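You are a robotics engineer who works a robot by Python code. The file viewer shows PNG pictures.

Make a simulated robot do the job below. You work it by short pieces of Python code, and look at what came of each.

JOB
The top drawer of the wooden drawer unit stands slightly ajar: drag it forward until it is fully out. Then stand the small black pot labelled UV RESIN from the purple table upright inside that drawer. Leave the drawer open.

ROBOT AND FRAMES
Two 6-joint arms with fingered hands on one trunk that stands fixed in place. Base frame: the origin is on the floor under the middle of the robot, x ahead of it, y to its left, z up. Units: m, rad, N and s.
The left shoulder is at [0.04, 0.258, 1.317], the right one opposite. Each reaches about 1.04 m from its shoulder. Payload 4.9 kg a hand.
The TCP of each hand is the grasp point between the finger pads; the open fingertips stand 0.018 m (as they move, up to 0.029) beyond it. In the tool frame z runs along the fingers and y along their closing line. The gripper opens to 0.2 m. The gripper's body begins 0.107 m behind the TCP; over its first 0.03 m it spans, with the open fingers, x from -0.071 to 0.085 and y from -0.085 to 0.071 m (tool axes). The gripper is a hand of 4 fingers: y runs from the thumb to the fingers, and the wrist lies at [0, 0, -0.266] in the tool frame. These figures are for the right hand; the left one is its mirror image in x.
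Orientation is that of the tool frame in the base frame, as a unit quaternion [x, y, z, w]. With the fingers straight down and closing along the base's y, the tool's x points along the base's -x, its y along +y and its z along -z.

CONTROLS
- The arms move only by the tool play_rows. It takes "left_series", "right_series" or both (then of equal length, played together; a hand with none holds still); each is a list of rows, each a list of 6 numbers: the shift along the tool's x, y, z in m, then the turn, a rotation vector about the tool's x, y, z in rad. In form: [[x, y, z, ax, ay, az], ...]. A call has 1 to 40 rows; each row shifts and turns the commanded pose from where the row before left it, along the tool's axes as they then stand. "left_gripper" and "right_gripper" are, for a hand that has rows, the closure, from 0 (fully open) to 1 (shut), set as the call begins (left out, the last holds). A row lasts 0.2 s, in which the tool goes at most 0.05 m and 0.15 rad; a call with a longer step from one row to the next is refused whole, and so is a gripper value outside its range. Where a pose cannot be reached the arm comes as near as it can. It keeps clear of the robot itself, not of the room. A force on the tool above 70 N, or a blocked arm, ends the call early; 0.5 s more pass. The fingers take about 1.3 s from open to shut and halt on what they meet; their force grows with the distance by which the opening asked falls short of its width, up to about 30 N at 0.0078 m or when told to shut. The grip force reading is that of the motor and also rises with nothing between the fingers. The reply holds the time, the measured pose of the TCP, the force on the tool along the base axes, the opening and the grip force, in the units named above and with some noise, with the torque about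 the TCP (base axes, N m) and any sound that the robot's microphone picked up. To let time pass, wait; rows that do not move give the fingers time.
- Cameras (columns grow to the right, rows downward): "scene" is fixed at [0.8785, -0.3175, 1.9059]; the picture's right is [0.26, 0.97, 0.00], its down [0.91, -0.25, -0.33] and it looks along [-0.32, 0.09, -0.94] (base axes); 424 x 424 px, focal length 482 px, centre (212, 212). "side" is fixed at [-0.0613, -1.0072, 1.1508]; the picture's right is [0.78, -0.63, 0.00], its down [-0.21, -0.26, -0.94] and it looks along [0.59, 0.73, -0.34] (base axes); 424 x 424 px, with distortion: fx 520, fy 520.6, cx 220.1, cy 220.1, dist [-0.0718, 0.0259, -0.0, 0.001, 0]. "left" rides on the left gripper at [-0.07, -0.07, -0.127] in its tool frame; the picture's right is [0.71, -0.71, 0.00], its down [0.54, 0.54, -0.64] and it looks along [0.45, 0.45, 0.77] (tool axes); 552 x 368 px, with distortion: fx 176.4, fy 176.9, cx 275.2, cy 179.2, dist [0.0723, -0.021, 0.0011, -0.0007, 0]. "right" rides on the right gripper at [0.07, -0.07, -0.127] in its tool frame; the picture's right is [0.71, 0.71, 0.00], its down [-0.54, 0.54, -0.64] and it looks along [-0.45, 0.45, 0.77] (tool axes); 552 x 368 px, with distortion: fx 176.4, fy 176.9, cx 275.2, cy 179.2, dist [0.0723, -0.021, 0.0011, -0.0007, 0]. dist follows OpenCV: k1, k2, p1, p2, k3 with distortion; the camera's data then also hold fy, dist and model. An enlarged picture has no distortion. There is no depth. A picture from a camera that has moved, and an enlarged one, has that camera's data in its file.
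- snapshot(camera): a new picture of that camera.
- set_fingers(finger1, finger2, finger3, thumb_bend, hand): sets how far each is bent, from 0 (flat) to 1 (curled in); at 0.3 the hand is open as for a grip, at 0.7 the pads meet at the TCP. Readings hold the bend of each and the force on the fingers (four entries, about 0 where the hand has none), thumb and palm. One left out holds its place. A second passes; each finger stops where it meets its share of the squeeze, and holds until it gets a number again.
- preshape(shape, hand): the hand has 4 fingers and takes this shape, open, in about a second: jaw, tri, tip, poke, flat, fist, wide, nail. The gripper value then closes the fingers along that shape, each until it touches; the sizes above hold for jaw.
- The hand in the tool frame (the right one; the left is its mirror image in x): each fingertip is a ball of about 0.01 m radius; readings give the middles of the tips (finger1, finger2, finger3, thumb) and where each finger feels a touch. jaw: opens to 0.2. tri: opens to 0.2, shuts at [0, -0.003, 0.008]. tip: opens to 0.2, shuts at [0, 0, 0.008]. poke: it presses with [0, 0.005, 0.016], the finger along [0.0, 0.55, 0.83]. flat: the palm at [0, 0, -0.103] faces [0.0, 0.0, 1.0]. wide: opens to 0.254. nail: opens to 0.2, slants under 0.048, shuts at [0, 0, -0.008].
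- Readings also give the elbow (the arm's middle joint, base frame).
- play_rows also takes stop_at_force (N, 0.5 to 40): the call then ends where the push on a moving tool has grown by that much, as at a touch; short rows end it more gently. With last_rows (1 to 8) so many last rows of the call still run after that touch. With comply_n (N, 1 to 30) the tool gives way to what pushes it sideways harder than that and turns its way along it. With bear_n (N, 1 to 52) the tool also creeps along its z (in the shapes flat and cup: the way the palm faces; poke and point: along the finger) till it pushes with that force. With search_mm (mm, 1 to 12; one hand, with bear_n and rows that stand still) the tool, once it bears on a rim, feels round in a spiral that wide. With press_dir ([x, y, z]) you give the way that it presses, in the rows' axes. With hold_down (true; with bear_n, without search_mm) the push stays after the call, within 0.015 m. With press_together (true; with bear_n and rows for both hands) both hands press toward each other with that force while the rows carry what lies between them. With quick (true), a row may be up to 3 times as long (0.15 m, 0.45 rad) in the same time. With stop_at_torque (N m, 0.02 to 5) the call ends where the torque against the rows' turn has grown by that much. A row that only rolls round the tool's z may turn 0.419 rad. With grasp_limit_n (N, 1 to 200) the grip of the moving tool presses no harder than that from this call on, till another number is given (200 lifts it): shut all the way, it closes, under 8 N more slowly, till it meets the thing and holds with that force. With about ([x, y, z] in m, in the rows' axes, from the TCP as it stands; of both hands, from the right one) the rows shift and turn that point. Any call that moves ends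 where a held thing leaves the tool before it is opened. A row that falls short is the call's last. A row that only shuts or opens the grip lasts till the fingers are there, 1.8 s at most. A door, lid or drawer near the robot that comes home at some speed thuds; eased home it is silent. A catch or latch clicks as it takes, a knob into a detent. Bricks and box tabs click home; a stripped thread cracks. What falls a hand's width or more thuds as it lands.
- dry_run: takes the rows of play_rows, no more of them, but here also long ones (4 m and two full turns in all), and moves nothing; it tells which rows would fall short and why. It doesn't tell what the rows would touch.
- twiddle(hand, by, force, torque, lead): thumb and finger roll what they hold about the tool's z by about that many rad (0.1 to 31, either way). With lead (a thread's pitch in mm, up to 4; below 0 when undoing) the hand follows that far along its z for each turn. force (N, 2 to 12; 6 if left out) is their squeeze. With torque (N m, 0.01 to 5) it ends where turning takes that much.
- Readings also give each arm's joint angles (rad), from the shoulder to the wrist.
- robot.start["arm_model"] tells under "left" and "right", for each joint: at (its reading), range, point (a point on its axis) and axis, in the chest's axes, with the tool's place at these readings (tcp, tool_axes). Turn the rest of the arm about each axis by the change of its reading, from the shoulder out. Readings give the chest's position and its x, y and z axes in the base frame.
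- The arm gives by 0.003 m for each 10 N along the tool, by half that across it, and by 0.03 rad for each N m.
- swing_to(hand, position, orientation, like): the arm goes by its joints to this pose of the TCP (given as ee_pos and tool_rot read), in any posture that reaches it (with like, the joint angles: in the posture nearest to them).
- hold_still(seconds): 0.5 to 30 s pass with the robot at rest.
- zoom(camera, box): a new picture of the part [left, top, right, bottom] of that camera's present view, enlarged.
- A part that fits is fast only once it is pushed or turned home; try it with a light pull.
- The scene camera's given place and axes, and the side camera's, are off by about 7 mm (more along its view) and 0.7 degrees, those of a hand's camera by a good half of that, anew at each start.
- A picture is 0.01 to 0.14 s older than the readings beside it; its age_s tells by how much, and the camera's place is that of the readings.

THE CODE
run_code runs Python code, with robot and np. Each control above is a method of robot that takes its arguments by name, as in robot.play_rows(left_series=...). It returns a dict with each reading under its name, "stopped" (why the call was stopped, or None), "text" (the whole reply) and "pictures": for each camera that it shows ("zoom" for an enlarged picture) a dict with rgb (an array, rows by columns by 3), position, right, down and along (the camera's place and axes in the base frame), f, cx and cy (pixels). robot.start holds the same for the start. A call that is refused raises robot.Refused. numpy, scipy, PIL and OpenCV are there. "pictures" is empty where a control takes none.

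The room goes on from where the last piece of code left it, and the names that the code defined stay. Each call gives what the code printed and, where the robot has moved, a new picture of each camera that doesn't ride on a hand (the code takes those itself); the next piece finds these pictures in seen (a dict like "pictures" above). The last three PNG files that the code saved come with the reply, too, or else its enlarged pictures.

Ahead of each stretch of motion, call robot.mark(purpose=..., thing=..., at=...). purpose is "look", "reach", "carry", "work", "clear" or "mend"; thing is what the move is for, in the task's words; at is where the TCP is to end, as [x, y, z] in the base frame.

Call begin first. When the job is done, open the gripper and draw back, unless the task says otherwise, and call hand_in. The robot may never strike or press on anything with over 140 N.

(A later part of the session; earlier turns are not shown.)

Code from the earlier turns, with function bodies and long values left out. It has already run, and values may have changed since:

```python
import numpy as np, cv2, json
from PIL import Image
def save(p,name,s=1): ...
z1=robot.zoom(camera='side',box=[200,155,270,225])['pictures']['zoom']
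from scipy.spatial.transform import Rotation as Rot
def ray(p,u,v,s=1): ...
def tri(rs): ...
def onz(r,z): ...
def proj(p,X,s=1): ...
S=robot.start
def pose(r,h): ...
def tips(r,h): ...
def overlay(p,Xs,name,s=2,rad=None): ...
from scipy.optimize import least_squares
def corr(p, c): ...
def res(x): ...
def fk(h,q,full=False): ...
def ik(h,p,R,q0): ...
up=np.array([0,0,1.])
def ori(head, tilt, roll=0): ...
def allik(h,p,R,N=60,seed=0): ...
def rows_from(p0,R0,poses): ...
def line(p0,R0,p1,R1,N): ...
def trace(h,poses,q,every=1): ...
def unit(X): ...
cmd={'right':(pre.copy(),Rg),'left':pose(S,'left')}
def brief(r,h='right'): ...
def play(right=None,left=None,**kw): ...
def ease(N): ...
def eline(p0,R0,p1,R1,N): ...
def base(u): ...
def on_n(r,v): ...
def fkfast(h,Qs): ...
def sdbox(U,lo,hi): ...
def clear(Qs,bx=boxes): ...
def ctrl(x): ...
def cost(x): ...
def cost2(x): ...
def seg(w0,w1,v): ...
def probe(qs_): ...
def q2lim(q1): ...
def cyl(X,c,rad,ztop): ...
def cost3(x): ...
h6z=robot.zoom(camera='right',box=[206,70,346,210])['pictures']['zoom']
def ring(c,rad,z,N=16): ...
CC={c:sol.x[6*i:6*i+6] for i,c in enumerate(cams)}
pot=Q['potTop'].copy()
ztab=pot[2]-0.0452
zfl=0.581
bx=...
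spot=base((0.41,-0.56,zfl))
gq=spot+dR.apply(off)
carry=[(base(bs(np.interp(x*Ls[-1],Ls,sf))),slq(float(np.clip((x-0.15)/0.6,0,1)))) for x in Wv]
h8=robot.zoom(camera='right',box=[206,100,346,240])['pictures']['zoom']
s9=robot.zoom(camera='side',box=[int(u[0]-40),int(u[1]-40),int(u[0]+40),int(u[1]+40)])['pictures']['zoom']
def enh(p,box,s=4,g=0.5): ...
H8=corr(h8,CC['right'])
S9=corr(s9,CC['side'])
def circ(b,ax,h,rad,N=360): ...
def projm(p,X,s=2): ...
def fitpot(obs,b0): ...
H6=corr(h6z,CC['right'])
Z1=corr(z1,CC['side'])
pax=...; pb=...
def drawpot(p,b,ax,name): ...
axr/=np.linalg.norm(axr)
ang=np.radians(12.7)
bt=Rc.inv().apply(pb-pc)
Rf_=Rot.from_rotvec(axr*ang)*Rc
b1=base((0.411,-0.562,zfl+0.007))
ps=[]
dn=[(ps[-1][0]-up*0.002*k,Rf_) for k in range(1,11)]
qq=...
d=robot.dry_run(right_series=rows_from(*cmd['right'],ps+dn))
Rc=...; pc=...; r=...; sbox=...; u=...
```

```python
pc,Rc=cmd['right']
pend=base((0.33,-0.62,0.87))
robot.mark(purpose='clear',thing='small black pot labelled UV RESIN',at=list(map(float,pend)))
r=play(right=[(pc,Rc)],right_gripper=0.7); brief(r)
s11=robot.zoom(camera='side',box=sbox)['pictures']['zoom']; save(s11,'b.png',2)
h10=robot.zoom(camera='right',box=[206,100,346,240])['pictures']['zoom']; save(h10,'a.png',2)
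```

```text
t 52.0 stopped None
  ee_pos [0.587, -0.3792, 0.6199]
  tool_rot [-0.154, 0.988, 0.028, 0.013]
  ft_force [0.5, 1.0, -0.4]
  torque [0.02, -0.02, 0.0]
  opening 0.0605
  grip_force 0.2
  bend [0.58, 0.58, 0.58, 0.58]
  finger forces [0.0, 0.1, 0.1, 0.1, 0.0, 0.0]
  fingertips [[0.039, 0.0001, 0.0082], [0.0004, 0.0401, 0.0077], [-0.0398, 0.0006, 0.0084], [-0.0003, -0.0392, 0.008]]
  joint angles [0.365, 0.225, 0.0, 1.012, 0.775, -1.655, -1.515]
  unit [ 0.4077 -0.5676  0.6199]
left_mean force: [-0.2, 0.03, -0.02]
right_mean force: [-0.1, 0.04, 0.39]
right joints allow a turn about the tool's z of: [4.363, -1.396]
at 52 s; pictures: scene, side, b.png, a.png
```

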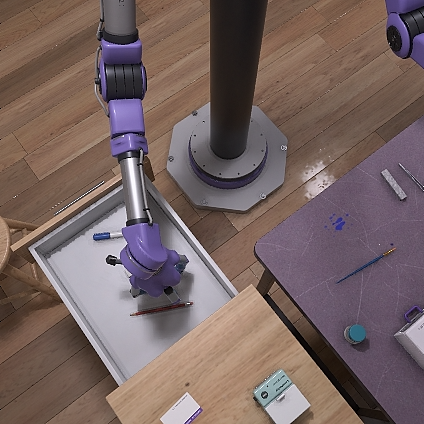

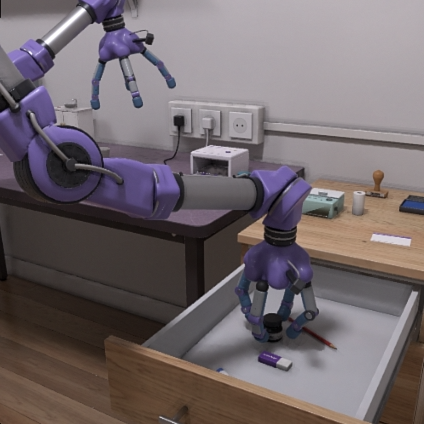

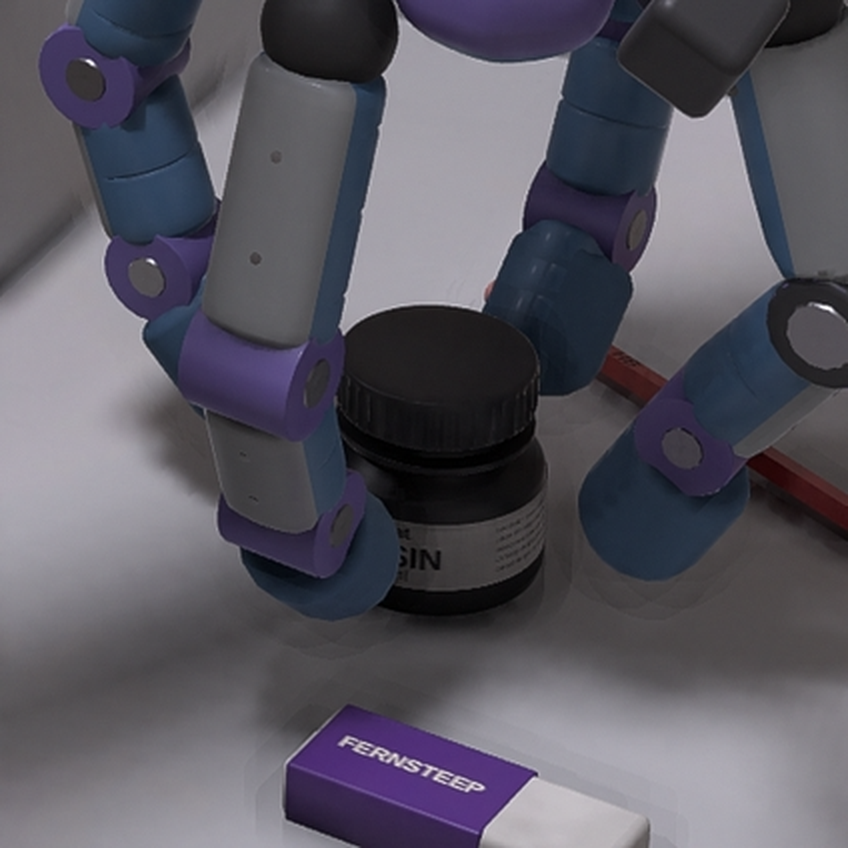

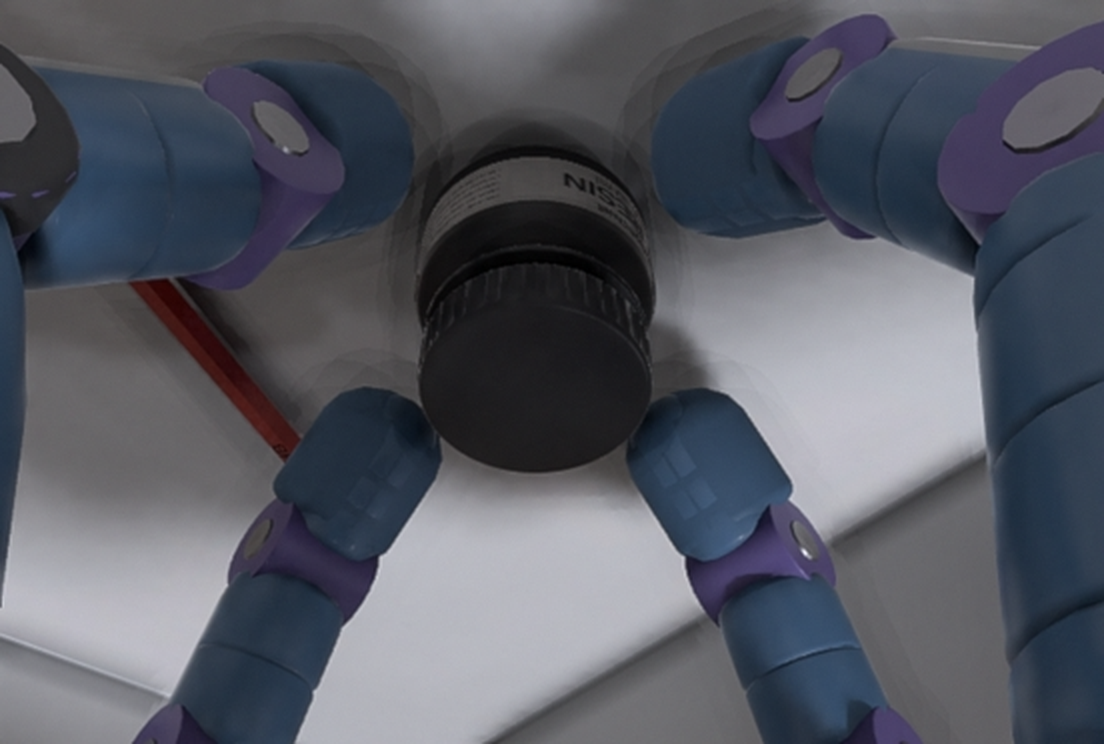

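```python
pc,Rc=cmd['right']
l1=[(pc+up*z,Rc) for z in np.cumsum([0.006,0.014,0.022,0.028,0.028,0.022])]
pend=base((0.38,-0.60,0.87))
l2=[(l1[-1][0]+(pend-l1[-1][0])*s,Rc) for s in np.cumsum([0.15,0.2,0.2,0.18,0.14,0.09,0.04])]
d=robot.dry_run(right_series=rows_from(*cmd['right'],l1+l2)); print(d['text'])
if 'fall short' not in d['text']:
    robot.mark(purpose='clear',thing='small black pot labelled UV RESIN',at=list(map(float,pend)))
    r=play(right=l1)
    print(r['stopped'],r['right_ee_pos'])
    if not r['stopped']:
        r=play(right=l2,right_gripper=0.0); brief(r)
s12=robot.zoom(camera='side',box=[100,140,424,424])['pictures']['zoom']; save(s12,'a.png',2.5)
s13=robot.zoom(camera='side',box=sbox)['pictures']['zoom']; save(s13,'b.png',2)
c13=robot.zoom(camera='scene',box=[0,150,280,424])['pictures']['zoom']; save(c13,'c.png',2)
```

```text
every row is in reach
right fingertips at the last pose, as now bent (base frame): [[0.537, -0.43, 0.862], [0.562, -0.38, 0.865], [0.612, -0.406, 0.864], [0.586, -0.455, 0.861]]
None [0.5865, -0.3794, 0.7411]
t 55.4 stopped None
  ee_pos [0.5732, -0.4196, 0.8716]
  tool_rot [-0.155, 0.987, 0.029, 0.014]
  ft_force [-0.3, 0.1, -0.7]
  torque [0.0, 0.0, 0.01]
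  opening 0.1987
  grip_force 0.1
  bend [0.3, 0.3, 0.3, 0.3]
  finger forces [0.0, 0.1, 0.0, 0.0, 0.0, 0.0]
  fingertips [[0.1086, -0.0001, 0.0082], [-0.0001, 0.1105, 0.0078], [-0.111, 0.0001, 0.0075], [0.001, -0.1088, 0.0084]]
  joint angles [0.361, 0.464, 0.0, 1.593, 1.524, -2.508, -0.855]
  unit [ 0.3801 -0.6002  0.8716]
right joints allow a turn about the tool's z of: [3.84, -2.094]
at 55 s; pictures: scene, side, a.png, b.png, c.png
```

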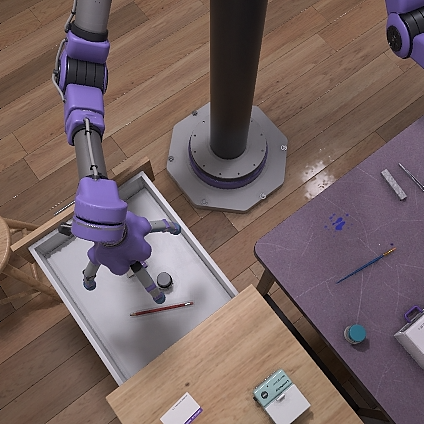

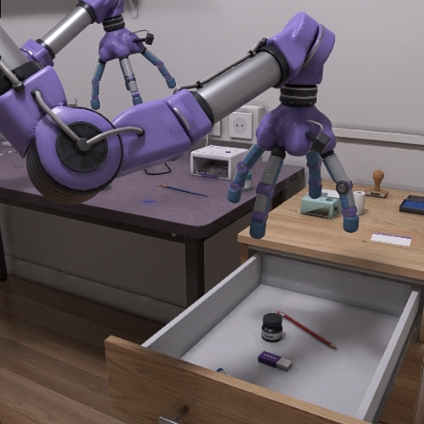

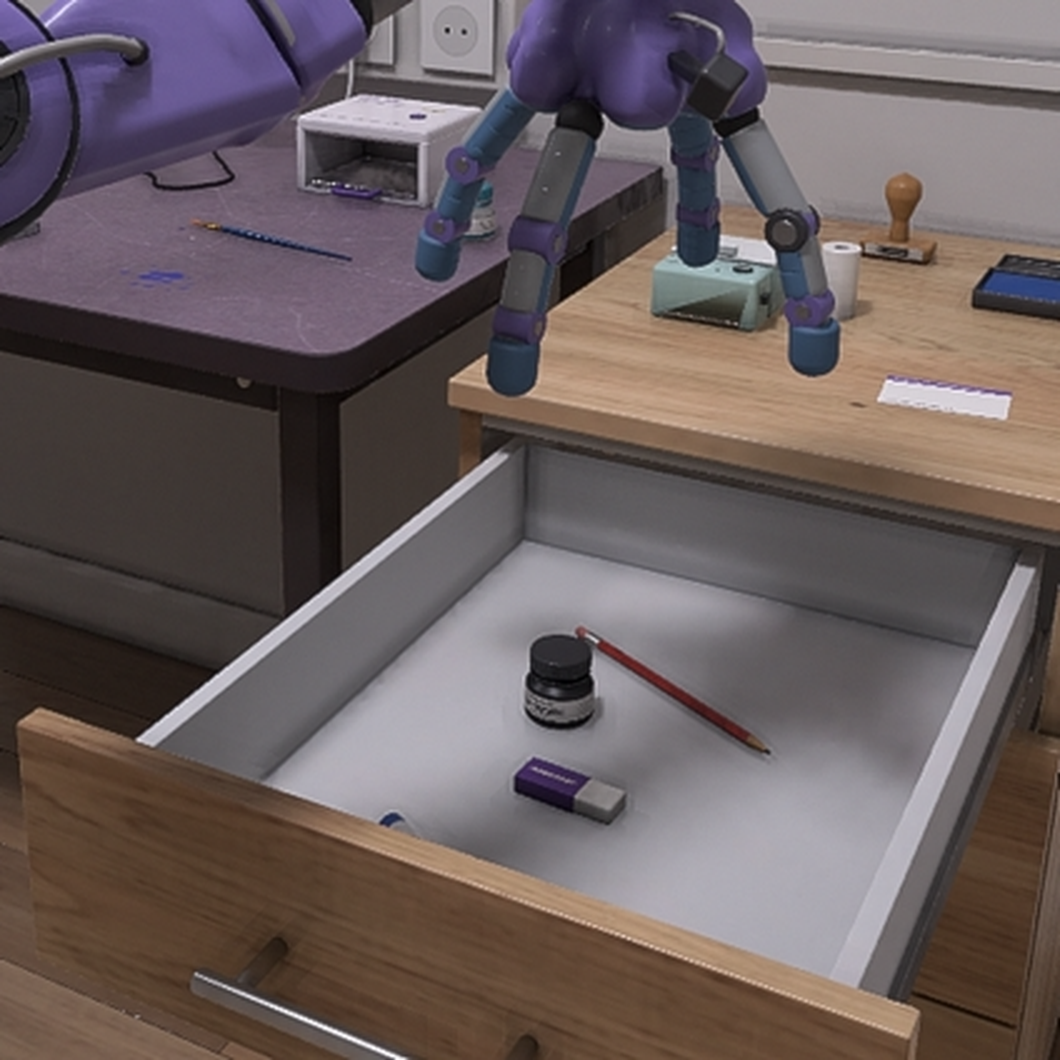

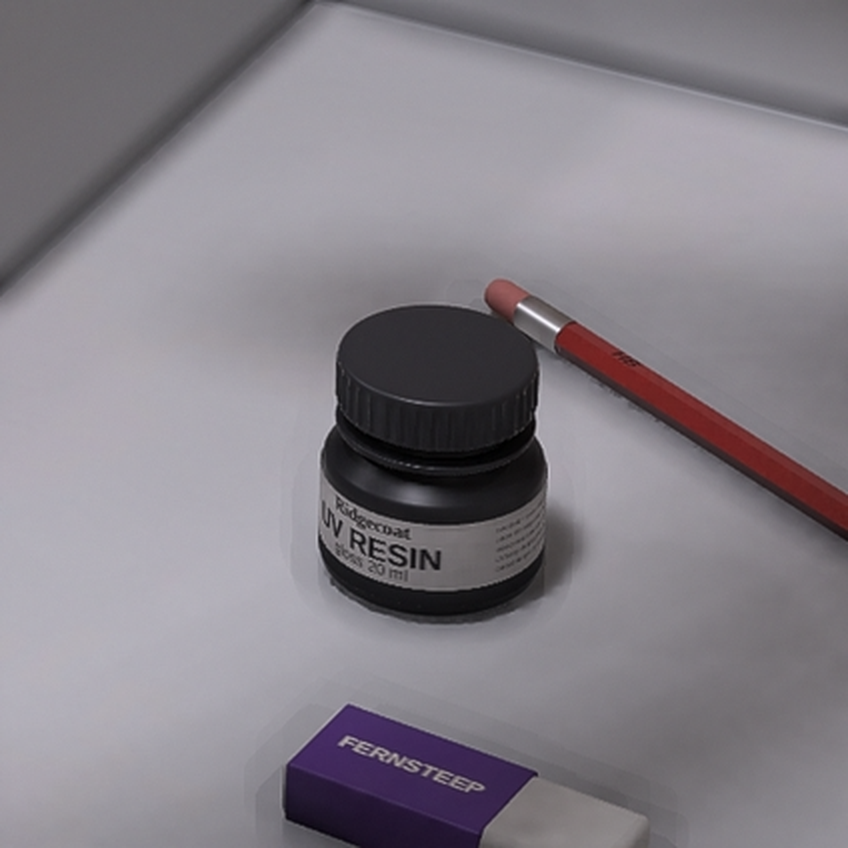

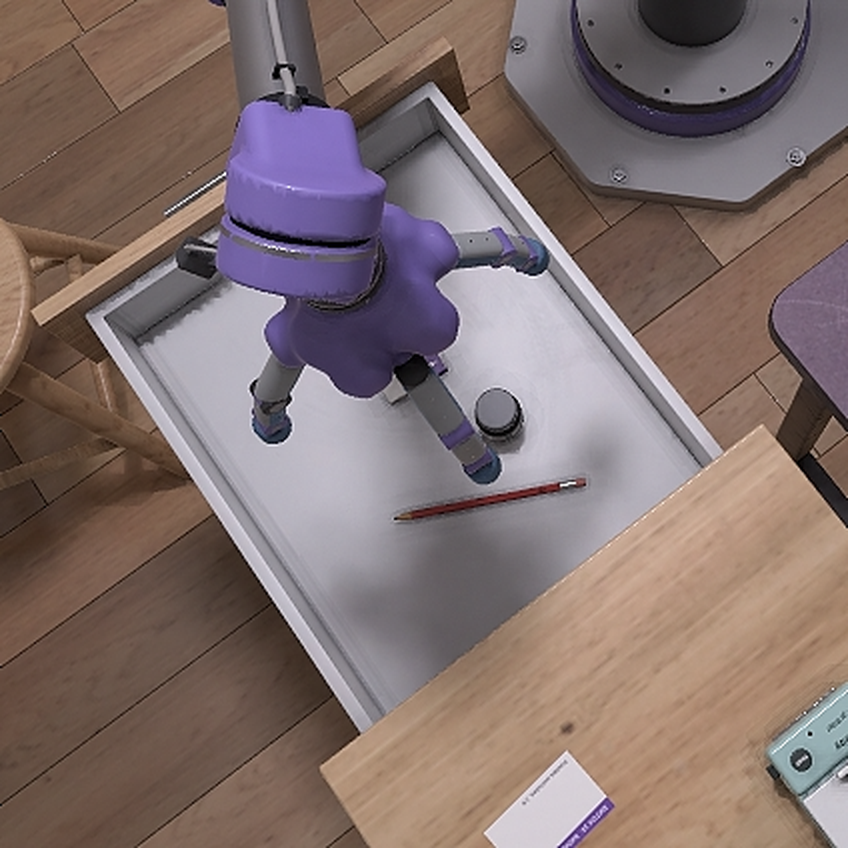

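Request:
hand_in()

```text
Handed in.
```

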